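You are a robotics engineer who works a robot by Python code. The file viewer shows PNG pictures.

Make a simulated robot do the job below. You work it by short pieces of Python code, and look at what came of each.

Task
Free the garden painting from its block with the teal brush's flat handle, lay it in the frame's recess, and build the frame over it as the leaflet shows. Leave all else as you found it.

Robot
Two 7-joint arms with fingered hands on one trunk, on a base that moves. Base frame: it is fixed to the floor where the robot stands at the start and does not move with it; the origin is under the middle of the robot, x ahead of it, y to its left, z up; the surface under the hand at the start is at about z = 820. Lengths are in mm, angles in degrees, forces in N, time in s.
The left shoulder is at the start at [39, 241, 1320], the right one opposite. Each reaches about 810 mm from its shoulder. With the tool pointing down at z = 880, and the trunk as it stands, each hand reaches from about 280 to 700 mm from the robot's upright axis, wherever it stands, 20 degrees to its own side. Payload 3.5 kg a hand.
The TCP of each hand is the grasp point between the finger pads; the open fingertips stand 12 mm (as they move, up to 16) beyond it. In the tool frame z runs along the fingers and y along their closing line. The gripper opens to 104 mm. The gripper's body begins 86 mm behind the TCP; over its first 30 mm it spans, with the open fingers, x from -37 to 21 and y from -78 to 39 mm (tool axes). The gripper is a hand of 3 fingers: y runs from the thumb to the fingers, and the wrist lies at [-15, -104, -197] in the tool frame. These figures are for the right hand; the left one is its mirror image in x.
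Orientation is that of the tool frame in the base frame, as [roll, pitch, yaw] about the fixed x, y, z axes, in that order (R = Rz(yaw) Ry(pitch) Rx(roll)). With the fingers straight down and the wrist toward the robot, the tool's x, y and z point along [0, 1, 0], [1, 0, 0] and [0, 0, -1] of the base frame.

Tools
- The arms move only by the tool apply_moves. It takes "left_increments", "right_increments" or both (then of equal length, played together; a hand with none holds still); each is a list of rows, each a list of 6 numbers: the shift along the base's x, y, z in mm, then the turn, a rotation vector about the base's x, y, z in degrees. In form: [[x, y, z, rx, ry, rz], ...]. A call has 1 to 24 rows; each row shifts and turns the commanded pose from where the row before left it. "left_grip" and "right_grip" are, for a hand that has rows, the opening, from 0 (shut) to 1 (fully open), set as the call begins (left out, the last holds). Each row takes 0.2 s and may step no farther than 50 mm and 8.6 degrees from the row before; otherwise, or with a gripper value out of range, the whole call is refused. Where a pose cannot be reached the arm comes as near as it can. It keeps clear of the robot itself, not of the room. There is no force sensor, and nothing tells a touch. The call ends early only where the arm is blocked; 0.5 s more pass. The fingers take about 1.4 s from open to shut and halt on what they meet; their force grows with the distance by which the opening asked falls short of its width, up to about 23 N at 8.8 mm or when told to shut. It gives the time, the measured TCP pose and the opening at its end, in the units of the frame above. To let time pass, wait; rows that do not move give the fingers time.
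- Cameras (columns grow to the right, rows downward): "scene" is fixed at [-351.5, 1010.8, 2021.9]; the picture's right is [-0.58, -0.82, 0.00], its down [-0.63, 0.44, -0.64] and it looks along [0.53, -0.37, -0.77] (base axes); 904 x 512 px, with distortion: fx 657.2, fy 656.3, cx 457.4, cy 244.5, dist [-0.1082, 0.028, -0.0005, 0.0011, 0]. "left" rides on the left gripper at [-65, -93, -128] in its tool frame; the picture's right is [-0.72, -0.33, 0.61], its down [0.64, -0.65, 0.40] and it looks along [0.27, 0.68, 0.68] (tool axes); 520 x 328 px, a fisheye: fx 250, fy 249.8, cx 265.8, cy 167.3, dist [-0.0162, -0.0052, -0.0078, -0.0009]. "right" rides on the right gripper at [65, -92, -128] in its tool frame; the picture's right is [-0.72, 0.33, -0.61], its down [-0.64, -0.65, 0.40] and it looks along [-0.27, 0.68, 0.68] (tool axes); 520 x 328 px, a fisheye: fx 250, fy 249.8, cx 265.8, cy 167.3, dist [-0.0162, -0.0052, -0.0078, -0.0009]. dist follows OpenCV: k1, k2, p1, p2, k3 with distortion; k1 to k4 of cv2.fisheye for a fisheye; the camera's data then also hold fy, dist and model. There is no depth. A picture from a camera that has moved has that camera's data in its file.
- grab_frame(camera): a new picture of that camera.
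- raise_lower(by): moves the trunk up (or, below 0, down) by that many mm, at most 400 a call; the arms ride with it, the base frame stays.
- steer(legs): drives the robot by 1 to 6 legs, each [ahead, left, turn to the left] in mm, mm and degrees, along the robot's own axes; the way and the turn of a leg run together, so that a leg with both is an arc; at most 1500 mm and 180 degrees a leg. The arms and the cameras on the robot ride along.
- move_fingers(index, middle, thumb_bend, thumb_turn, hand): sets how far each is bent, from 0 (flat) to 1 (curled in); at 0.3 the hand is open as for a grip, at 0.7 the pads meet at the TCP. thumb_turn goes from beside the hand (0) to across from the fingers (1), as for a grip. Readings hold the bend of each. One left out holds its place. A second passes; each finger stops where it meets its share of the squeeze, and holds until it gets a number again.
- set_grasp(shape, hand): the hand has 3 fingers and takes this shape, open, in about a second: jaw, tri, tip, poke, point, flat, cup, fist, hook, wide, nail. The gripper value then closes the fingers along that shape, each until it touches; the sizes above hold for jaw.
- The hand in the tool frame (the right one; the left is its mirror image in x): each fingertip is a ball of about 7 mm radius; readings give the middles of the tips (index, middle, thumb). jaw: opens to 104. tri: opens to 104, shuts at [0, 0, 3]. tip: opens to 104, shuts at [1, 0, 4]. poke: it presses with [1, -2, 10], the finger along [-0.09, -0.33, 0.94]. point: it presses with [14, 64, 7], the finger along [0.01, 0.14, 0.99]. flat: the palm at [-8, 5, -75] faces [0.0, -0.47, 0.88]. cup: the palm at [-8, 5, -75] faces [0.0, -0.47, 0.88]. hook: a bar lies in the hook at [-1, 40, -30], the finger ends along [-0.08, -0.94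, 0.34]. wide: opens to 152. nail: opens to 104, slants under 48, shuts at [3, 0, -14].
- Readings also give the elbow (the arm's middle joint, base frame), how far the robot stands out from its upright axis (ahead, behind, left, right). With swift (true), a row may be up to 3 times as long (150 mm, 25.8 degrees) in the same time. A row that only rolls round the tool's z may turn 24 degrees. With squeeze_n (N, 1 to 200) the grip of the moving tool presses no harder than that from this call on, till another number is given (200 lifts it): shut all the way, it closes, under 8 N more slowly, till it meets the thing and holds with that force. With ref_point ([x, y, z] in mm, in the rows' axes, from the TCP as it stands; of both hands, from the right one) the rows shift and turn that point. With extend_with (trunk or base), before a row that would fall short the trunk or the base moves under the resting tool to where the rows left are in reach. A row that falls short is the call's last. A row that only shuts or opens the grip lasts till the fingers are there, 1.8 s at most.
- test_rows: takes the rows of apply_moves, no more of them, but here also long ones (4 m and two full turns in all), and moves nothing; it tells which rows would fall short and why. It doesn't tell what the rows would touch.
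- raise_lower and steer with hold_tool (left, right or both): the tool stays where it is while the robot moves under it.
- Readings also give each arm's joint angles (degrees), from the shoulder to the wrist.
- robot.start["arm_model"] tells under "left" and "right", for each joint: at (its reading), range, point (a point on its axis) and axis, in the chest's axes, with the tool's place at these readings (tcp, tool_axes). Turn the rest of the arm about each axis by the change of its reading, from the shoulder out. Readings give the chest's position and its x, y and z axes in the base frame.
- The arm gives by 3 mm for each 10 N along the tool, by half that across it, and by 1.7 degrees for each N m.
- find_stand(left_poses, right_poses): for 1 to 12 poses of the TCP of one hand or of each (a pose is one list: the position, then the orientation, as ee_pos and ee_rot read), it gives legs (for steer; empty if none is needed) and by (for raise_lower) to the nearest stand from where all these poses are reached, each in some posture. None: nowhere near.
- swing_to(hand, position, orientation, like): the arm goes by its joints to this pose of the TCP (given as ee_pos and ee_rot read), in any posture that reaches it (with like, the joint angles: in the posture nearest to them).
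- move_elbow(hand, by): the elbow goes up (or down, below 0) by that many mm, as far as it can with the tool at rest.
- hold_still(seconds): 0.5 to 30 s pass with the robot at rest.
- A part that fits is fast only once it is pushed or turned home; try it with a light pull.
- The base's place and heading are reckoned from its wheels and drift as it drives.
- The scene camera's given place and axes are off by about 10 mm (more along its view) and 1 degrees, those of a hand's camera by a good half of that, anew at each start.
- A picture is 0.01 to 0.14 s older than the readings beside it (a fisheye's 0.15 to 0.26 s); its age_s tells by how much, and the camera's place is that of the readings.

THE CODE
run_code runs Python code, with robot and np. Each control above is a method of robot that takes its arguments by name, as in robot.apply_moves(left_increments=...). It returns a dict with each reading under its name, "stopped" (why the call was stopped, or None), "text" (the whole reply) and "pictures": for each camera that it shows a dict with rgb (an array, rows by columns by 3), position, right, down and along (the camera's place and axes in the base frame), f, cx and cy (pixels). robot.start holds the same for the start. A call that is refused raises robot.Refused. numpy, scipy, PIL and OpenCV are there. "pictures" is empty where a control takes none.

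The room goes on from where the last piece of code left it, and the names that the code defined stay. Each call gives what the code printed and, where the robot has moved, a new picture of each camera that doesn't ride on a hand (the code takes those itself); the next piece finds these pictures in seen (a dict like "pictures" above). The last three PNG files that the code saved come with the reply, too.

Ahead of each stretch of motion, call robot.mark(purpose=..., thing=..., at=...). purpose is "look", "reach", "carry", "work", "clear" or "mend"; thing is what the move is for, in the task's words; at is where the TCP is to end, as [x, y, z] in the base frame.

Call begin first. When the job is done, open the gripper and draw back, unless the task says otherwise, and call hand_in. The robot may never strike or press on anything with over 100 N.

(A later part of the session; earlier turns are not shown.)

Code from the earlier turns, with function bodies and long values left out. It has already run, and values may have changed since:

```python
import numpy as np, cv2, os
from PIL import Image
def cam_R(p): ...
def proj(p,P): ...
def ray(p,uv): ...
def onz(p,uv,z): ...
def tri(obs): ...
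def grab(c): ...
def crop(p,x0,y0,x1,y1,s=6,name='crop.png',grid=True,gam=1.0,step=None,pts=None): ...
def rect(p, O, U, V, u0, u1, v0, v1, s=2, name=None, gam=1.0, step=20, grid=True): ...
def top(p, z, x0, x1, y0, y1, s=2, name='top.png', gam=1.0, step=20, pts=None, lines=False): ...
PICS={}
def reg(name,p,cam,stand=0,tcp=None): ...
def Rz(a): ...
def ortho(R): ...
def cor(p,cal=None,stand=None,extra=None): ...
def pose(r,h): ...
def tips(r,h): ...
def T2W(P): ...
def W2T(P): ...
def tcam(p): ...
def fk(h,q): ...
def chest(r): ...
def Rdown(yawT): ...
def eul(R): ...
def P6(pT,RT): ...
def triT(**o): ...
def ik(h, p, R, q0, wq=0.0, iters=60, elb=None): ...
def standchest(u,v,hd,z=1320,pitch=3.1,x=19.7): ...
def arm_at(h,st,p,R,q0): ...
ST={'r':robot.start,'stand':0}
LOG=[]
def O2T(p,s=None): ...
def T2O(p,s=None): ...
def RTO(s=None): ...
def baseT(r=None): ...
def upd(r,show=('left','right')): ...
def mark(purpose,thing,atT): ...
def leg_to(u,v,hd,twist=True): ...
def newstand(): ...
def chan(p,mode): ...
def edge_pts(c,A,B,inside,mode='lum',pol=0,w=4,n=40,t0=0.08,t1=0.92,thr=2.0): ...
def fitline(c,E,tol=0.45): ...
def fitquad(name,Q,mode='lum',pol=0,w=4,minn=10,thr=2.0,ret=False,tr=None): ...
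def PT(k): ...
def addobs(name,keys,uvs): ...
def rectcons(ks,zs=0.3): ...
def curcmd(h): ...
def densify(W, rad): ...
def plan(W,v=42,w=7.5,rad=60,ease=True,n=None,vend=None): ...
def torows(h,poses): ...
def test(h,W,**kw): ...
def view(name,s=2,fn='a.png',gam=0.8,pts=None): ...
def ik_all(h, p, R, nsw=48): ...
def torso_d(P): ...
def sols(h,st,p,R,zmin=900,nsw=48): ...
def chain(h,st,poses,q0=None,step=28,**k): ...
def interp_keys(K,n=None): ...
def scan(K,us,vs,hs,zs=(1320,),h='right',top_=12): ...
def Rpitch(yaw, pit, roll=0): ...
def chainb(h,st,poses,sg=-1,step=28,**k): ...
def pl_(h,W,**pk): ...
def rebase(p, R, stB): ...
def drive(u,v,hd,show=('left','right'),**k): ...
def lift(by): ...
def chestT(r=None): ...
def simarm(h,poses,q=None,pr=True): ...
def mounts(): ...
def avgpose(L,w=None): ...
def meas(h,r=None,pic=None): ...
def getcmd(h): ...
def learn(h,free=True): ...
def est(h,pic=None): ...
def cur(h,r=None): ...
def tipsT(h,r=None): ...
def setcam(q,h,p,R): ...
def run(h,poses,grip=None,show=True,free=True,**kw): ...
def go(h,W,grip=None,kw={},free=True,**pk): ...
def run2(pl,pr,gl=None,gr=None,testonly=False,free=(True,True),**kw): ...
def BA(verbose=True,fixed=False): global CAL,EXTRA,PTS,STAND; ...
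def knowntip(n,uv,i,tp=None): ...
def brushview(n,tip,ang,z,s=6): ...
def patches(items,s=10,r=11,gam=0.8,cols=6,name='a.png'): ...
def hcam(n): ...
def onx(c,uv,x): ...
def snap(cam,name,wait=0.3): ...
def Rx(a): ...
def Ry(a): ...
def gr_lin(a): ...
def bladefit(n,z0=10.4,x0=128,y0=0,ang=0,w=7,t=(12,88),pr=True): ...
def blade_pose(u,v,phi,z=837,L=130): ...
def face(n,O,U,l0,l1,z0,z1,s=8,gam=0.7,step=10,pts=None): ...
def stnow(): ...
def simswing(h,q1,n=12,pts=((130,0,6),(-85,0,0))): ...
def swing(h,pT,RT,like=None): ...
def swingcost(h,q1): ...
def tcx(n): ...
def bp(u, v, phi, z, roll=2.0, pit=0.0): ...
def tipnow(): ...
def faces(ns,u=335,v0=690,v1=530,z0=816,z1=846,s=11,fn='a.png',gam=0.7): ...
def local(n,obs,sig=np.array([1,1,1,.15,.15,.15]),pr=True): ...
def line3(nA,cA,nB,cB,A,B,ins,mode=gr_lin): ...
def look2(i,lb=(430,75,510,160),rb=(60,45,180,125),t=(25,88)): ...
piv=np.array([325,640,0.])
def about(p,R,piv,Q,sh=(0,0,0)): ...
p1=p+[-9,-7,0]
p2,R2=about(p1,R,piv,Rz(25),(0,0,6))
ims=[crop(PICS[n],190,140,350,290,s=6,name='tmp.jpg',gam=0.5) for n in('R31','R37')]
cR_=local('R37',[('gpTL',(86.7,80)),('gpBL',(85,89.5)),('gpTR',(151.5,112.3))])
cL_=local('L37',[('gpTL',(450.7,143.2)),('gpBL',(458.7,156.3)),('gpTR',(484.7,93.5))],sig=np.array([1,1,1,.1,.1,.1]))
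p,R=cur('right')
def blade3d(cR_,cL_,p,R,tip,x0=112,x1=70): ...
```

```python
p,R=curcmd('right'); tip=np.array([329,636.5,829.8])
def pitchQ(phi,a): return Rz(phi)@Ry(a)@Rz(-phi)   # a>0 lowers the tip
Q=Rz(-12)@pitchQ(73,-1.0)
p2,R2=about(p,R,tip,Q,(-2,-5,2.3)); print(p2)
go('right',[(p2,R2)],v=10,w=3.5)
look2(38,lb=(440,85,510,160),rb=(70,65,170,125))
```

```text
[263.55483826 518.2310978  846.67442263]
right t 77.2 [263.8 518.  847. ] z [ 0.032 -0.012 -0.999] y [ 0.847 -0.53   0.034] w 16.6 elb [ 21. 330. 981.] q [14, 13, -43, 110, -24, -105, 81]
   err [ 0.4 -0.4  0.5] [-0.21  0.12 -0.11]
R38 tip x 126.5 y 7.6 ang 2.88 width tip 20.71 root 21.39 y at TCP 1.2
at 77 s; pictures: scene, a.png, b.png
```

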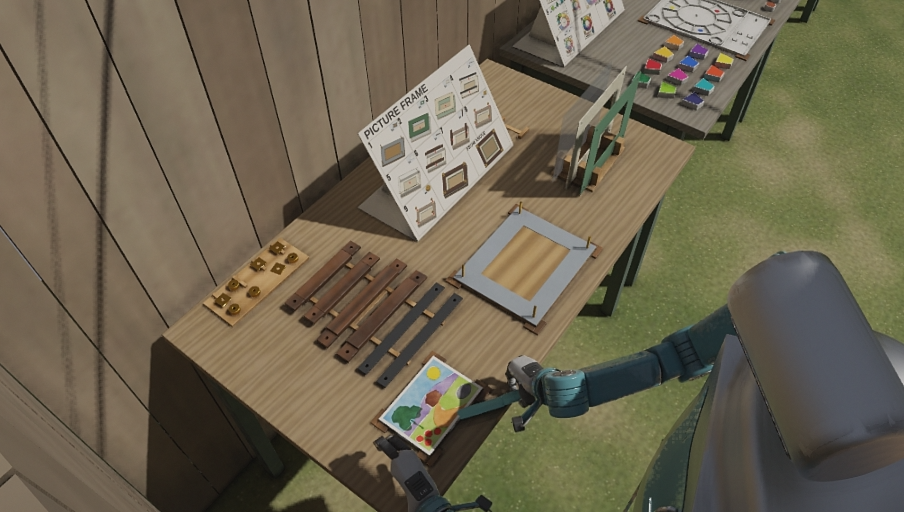

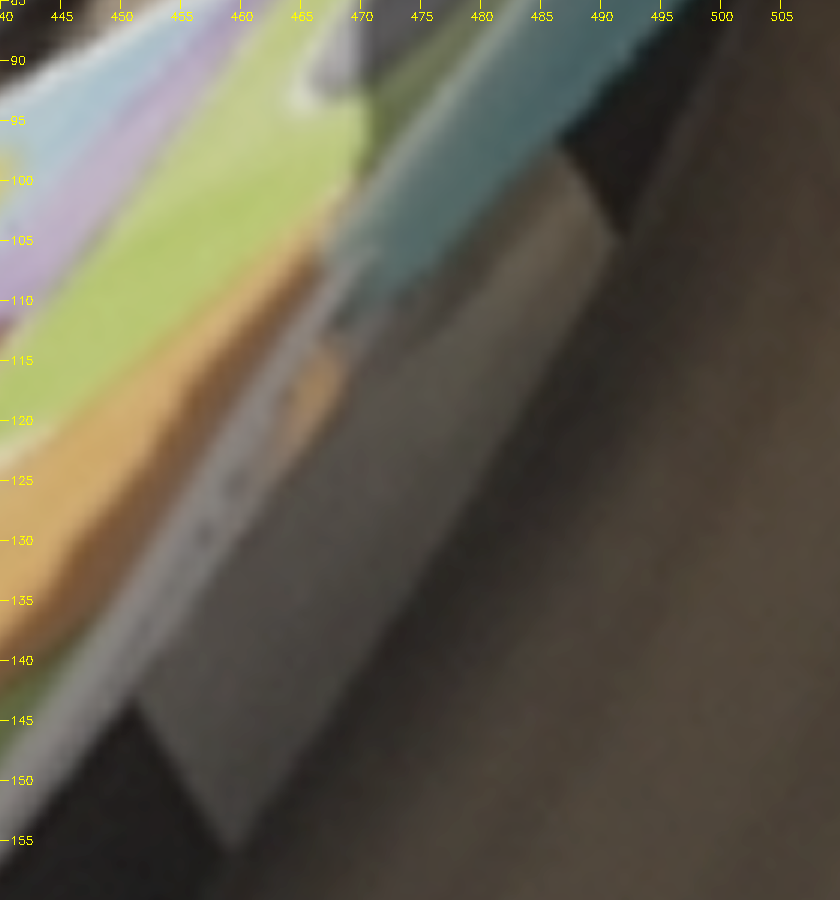

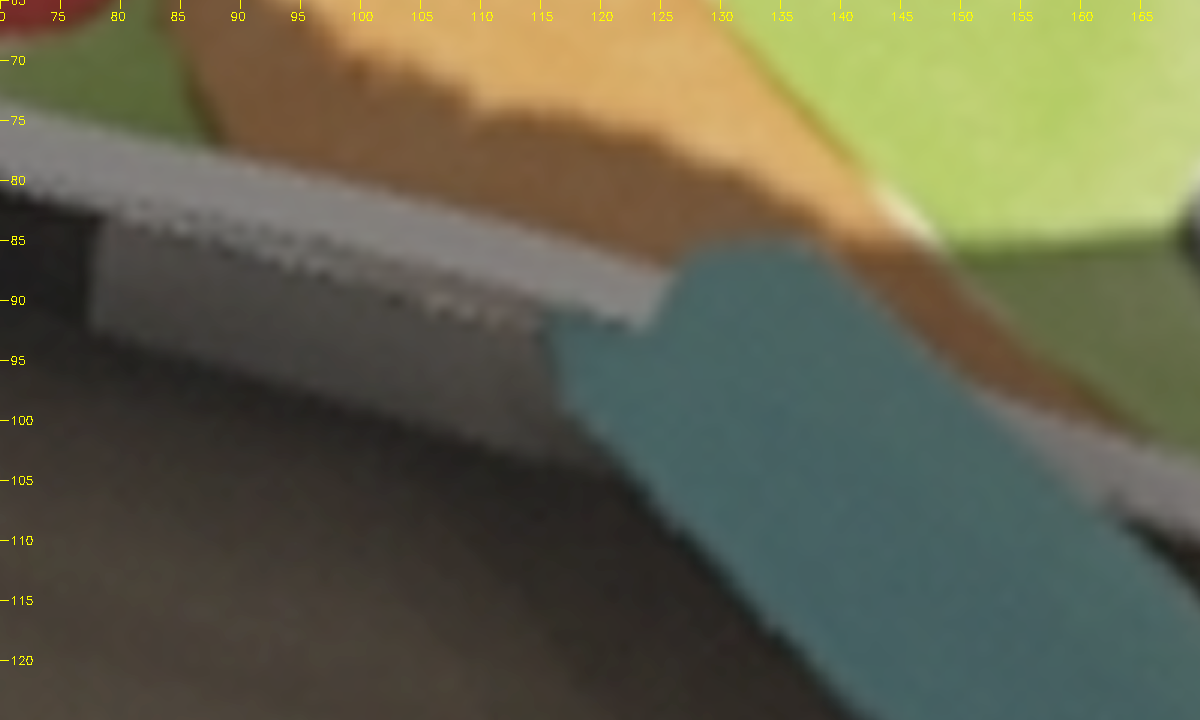

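```python
p,R=curcmd('right')
go('right',[(p+[4,42,-0.5],R)],v=7,free=False)
look2(39,lb=(420,100,500,190),rb=(40,50,180,130))
print(ST['r']['right_fingertips'])
```

```text
right t 79.3 [267.8 560.3 846.9] z [ 0.031 -0.014 -0.999] y [ 0.848 -0.529  0.034] w 18.1 elb [ 28. 369. 981.] q [18, 6, -46, 103, -26, -106, 82]
   err [0.1 0.1 0.6] [-0.22  0.13 -0.02]
R39 tip x 127.9 y 1.4 ang -0.10 width tip 20.27 root 21.26 y at TCP 1.6
[[7.0, 16.0, 5.3], [-11.3, 15.5, 3.3], [1.2, -16.3, 1.7]]
at 79 s; pictures: scene, a.png, b.png
```

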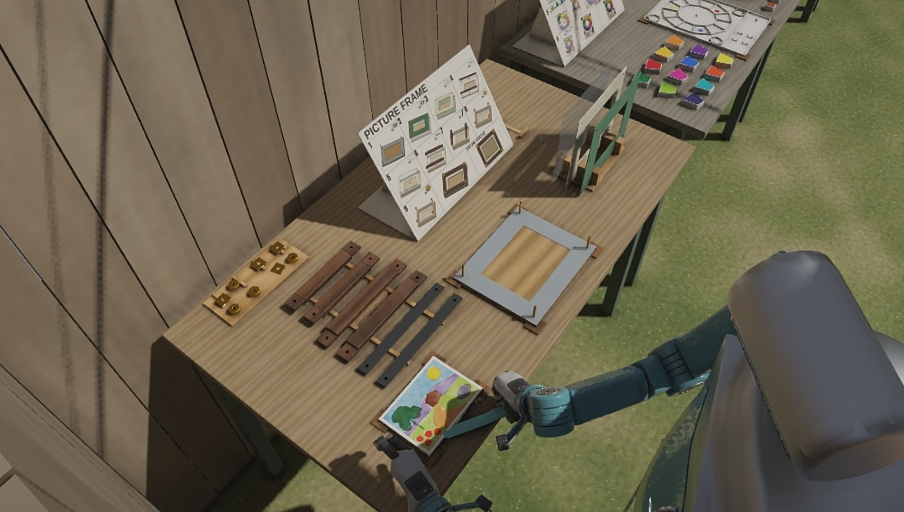

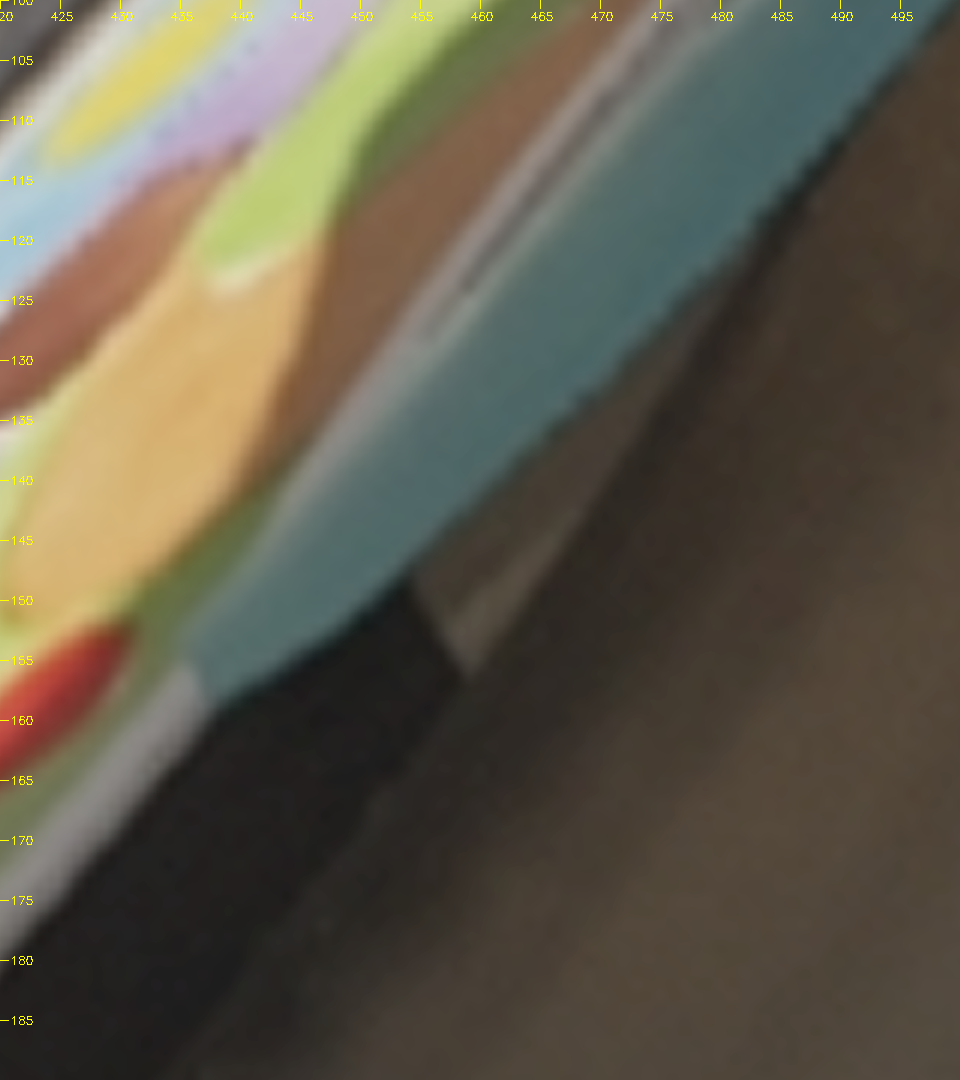

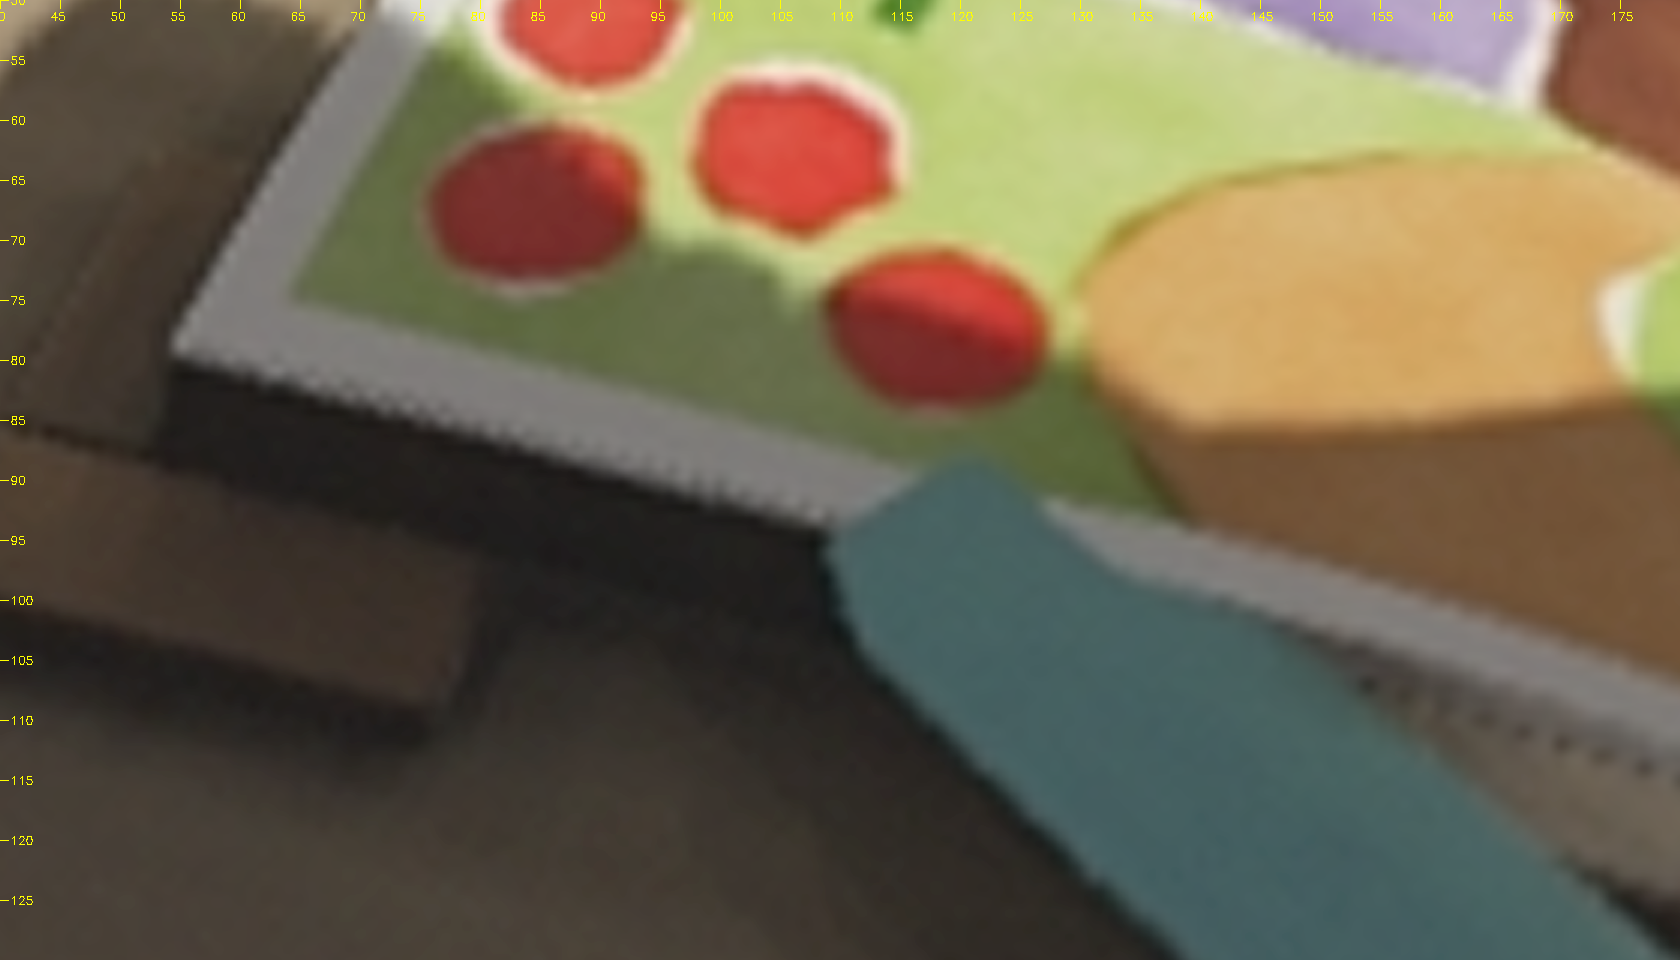

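```python
faces(['L37','L38','L39','R39'],u=337,v0=730,v1=570,s=12,z0=820,z1=842,gam=0.6)
```

```text
at 79 s; pictures: a.png
```

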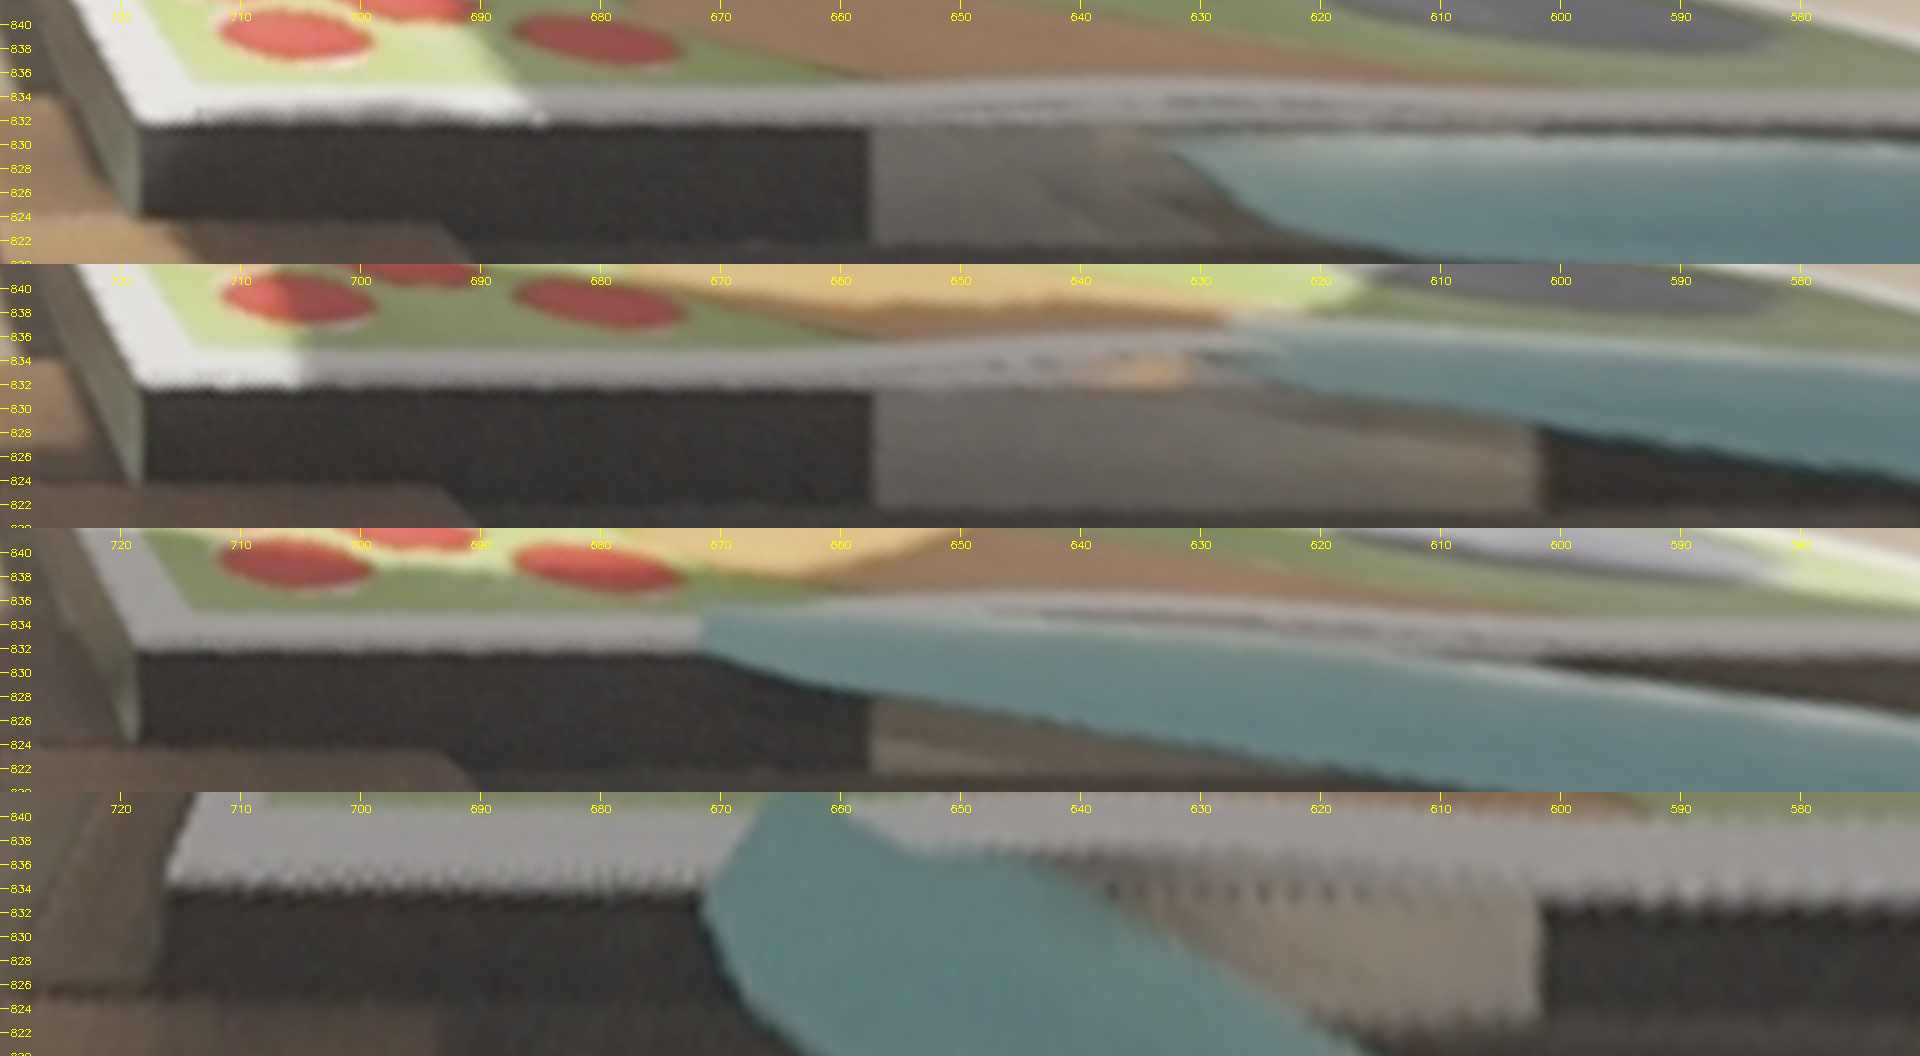

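```python
p,R=curcmd('right')
go('right',[(p+[13,17,0],R)],v=6,free=False)
look2(40,lb=(400,100,500,210),rb=(40,50,180,135),t=(35,88))
print(ST['r']['right_fingertips'])
faces(['L39','L40','R40'],u=337,v0=730,v1=570,s=12,z0=820,z1=842,gam=0.6,fn='c.png')
```

```text
right t 80.7 [280.2 576.5 846.1] z [ 0.03  -0.015 -0.999] y [ 0.848 -0.529  0.034] w 18.0 elb [ 37. 386. 987.] q [20, 4, -45, 98, -26, -104, 82]
   err [-0.4 -0.7 -0.2] [-0.27  0.18 -0.02]
R40 tip x 133.5 y -5.0 ang -2.92 width tip 19.94 root 21.19 y at TCP 1.8
[[7.0, 16.0, 5.3], [-10.4, 17.2, 4.2], [-0.2, -16.1, 1.7]]
at 81 s; pictures: scene, a.png, b.png, c.png
```

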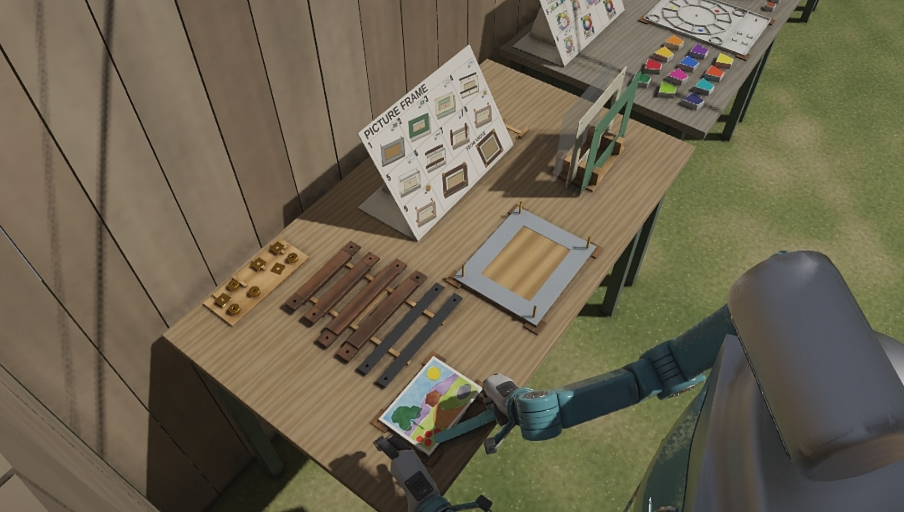

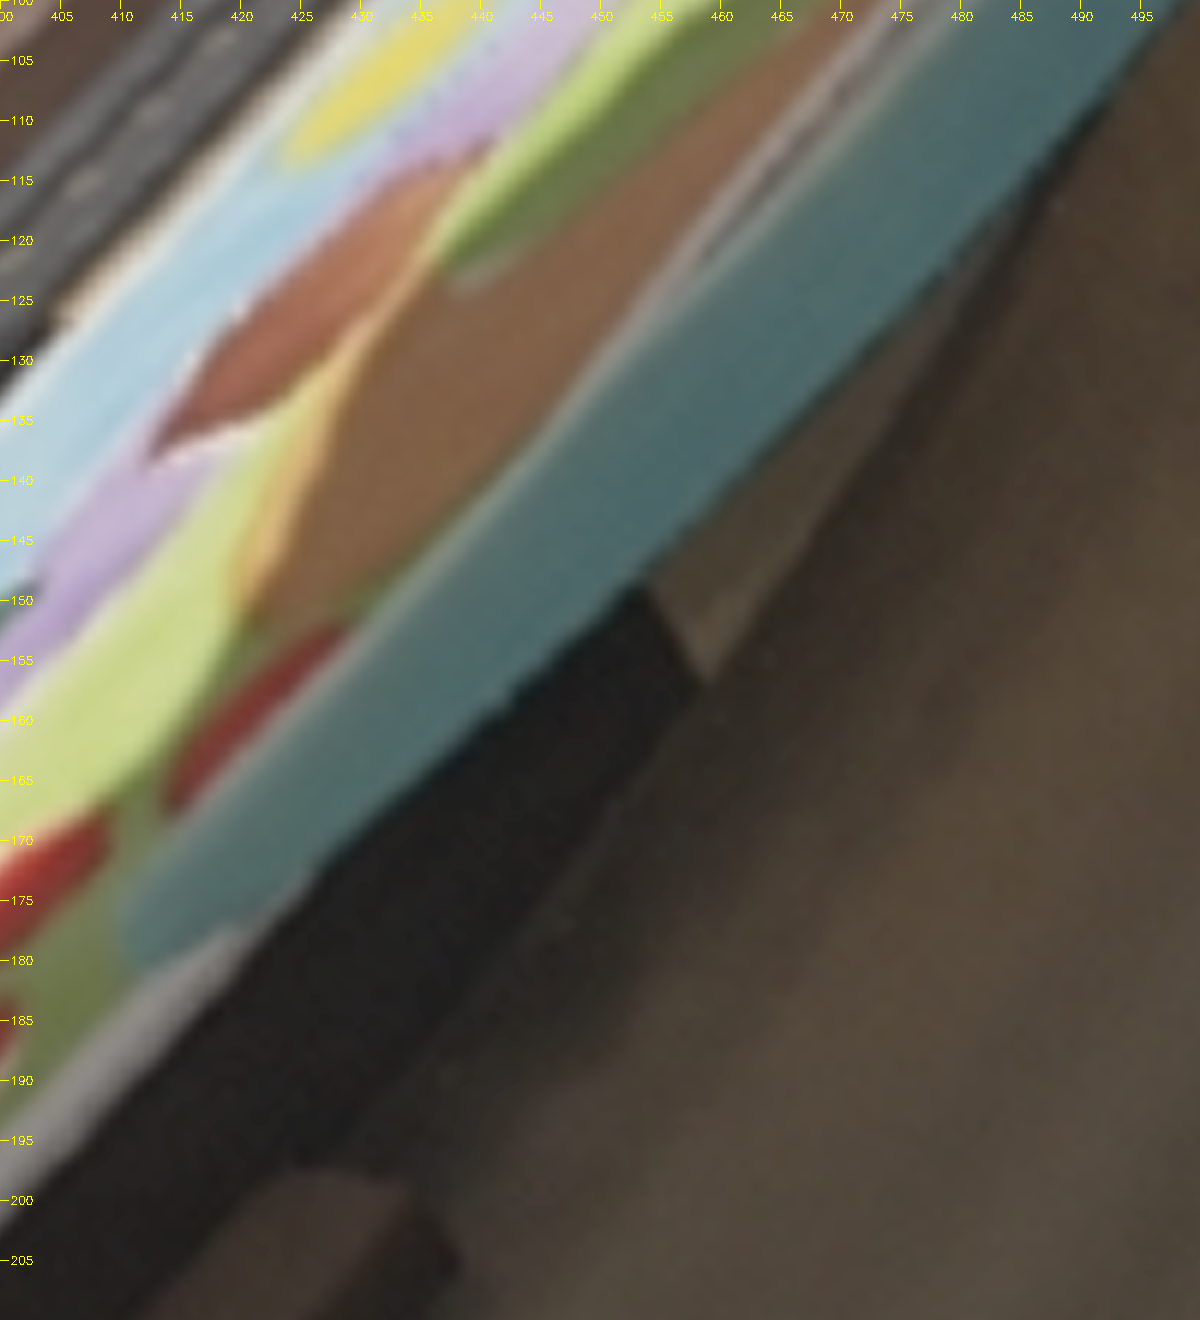

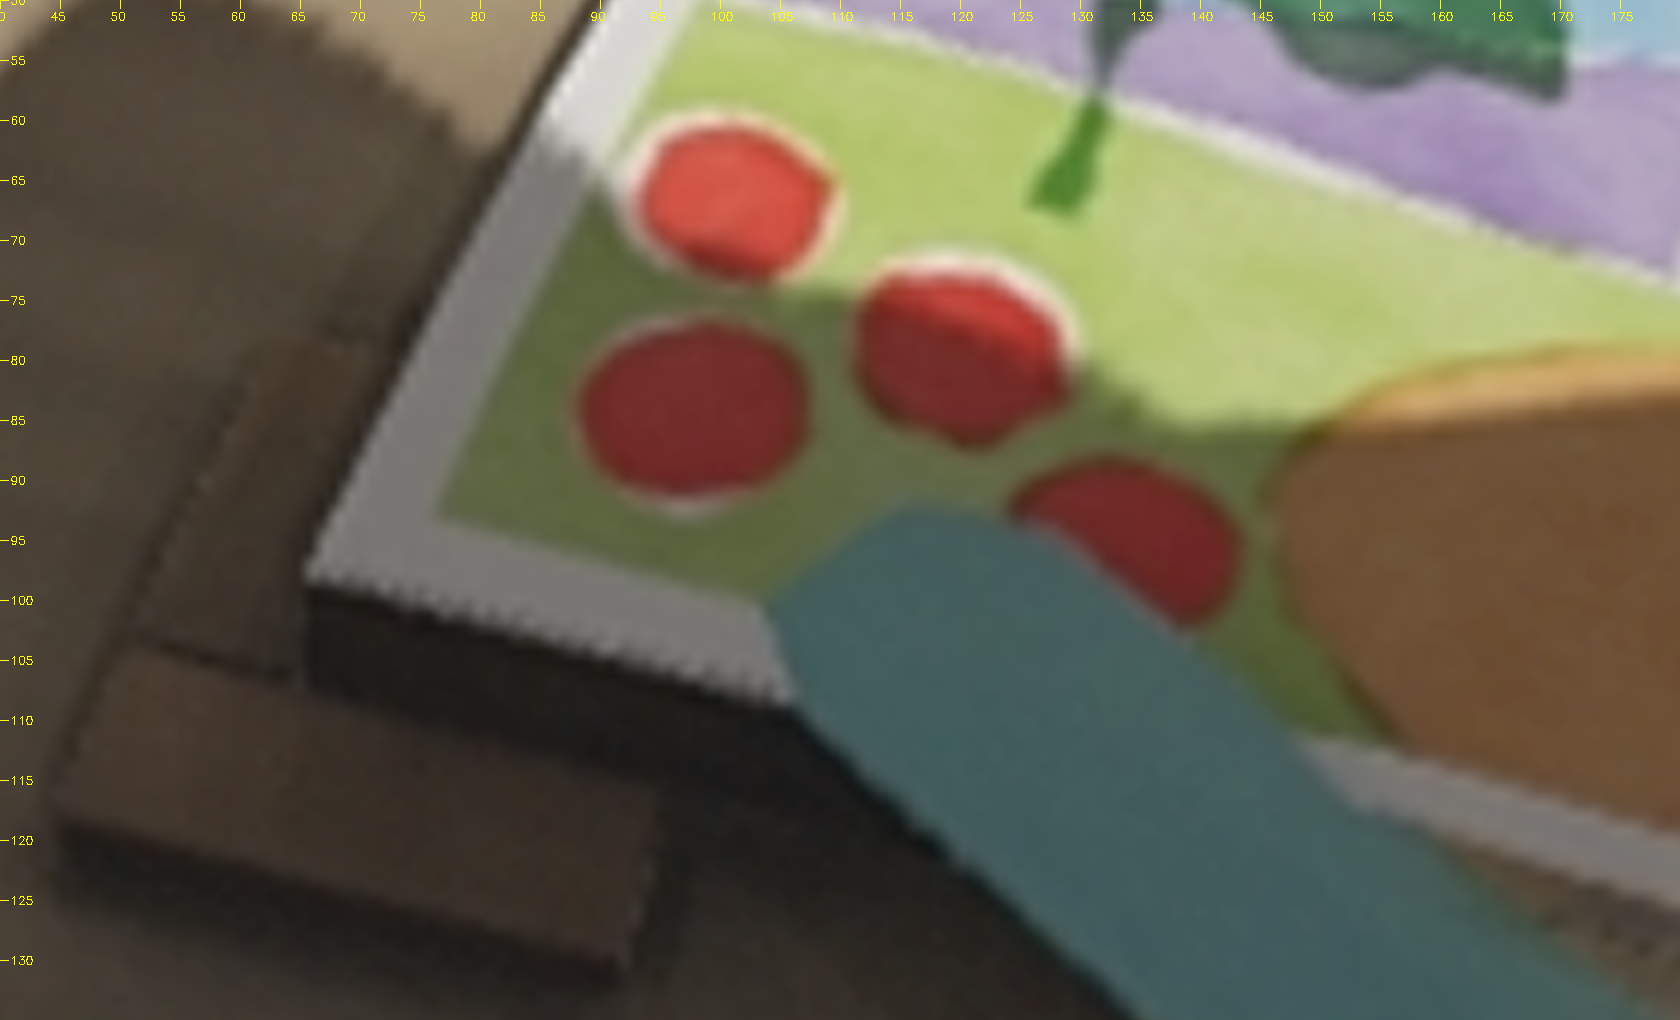

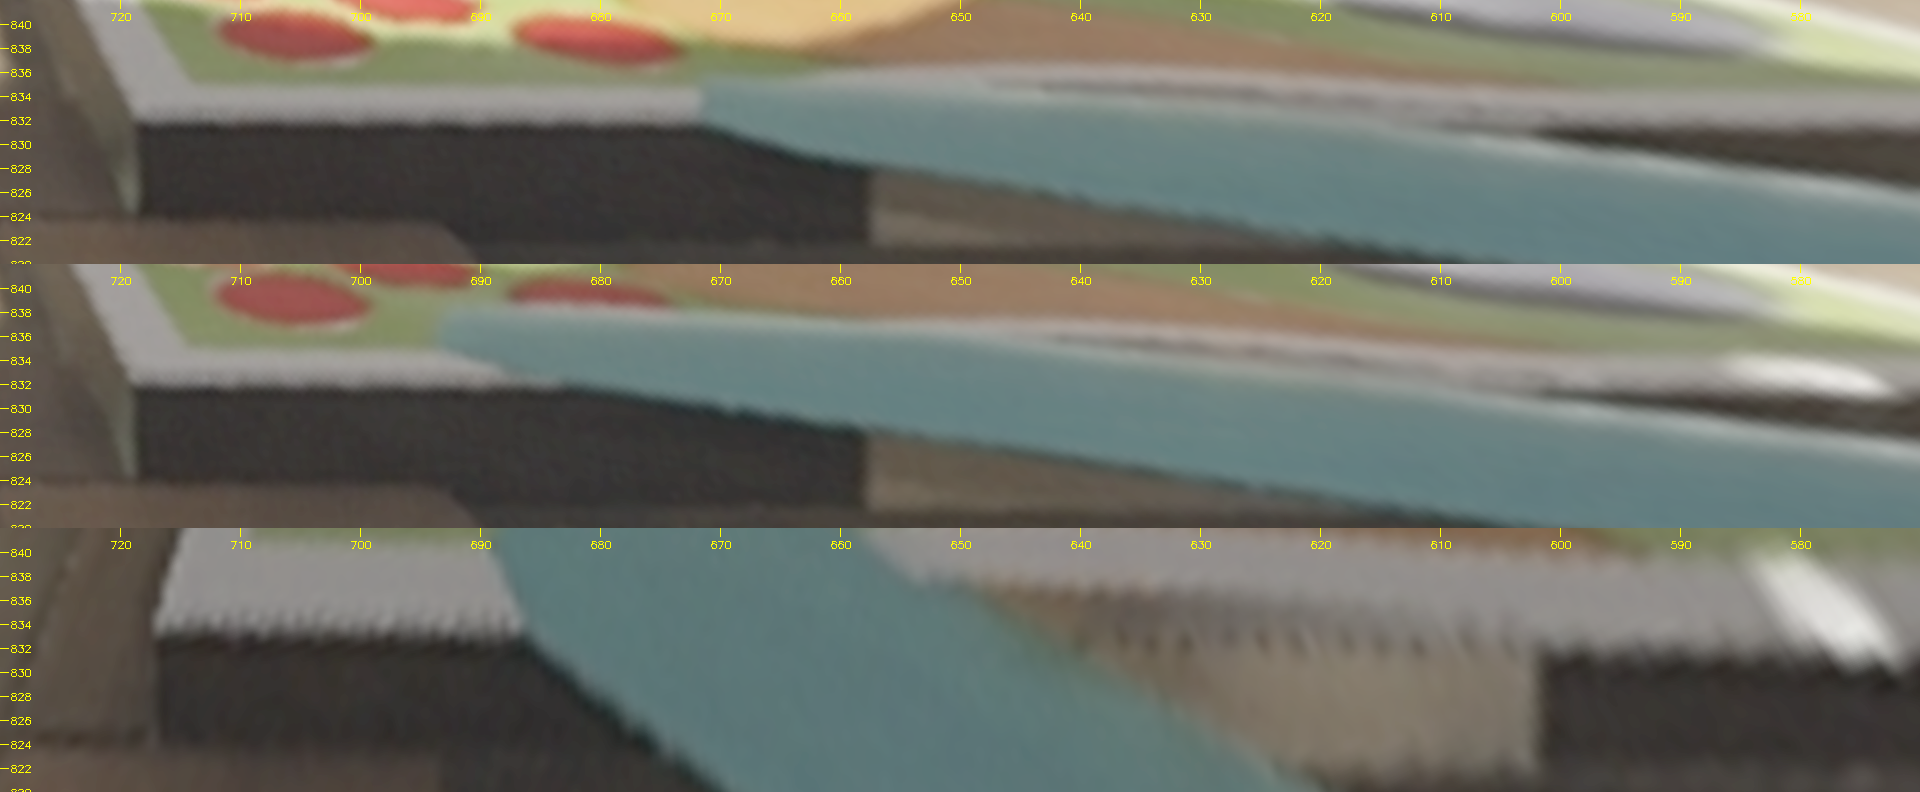

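```python
import inspect
print(cur('right'),cur('left'))
```

```text
(array([280.22524164, 576.45442009, 846.11647006]), array([[ 0.5295264 ,  0.84775588,  0.03019521],
       [ 0.84828817, -0.52931321, -0.01532014],
       [ 0.00299499,  0.03372665, -0.99942661]])) (array([385.57851249, 767.18653114, 870.87513939]), array([[ 0.2585206 ,  0.6215192 ,  0.73951402],
       [ 0.96600567, -0.16603711, -0.19815326],
       [-0.00036929,  0.76560144, -0.64331509]]))
at 81 s; pictures: none, as the robot has not moved
```

```python
snap('scene','S41');snap('right','R41');snap('left','L41')
view('S41',s=2,fn='a.png',gam=0.9)
view('R41',s=3,fn='b.png')
view('L41',s=3,fn='c.png')
print(robot.start.keys())
print(robot.start['text'][:3000])
```

```text
dict_keys(['stopped', 'text', 'time', 'left_ee_pos', 'left_ee_rot', 'left_grip_width', 'left_shape', 'left_bend', 'left_fingertips', 'left_joint angles', 'left_elbow', 'right_ee_pos', 'right_ee_rot', 'right_grip_width', 'right_shape', 'right_bend', 'right_fingertips', 'right_joint angles', 'right_elbow', 'trunk travel left (down, up)', 'robot x, y, heading', 'stands out', 'chest position', 'chest axes', 'pictures', 'arm_model'])
time: 0.0
left_ee_pos: [306.7, 390.9, 1069.2]
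left_ee_rot: [-179.9, 0.0, 90.0]
left_grip_width: 103.8
left_shape: jaw
left_bend: [0.3, 0.3, 0.3, 0.97]
left_fingertips: [[-6.1, 58.2, 3.3], [11.0, 58.8, 4.4], [0.2, -58.8, 2.0]]
left_joint angles: [-32.6, 50.3, 42.0, 143.5, 55.3, -79.7, 21.6]
left_elbow: [-48.4, 484.1, 1161.2]
right_ee_pos: [450.5, 45.0, 1157.6]
right_ee_rot: [-180.0, -0.1, 90.0]
right_grip_width: 103.5
right_shape: jaw
right_bend: [0.3, 0.3, 0.3, 0.97]
right_fingertips: [[6.0, 57.7, 2.4], [-10.7, 59.1, 4.1], [0.4, -58.6, 2.0]]
right_joint angles: [76.2, 2.3, -66.1, 101.9, 36.5, -111.8, 76.3]
right_elbow: [330.6, -227.1, 1243.3]
trunk travel left (down, up): [-415.0, 339.0]
robot x, y, heading: [-0.2, 4.7, 0.0]
stands out: [527.0, 240.0, 559.0, 304.0]
chest position: [19.7, -0.5, 1320.8]
chest axes: [[0.9985, 0.0, -0.0541], [0.0, 1.0, 0.0], [0.0541, 0.0, 0.9985]]
at 81 s; pictures: a.png, b.png, c.png
```

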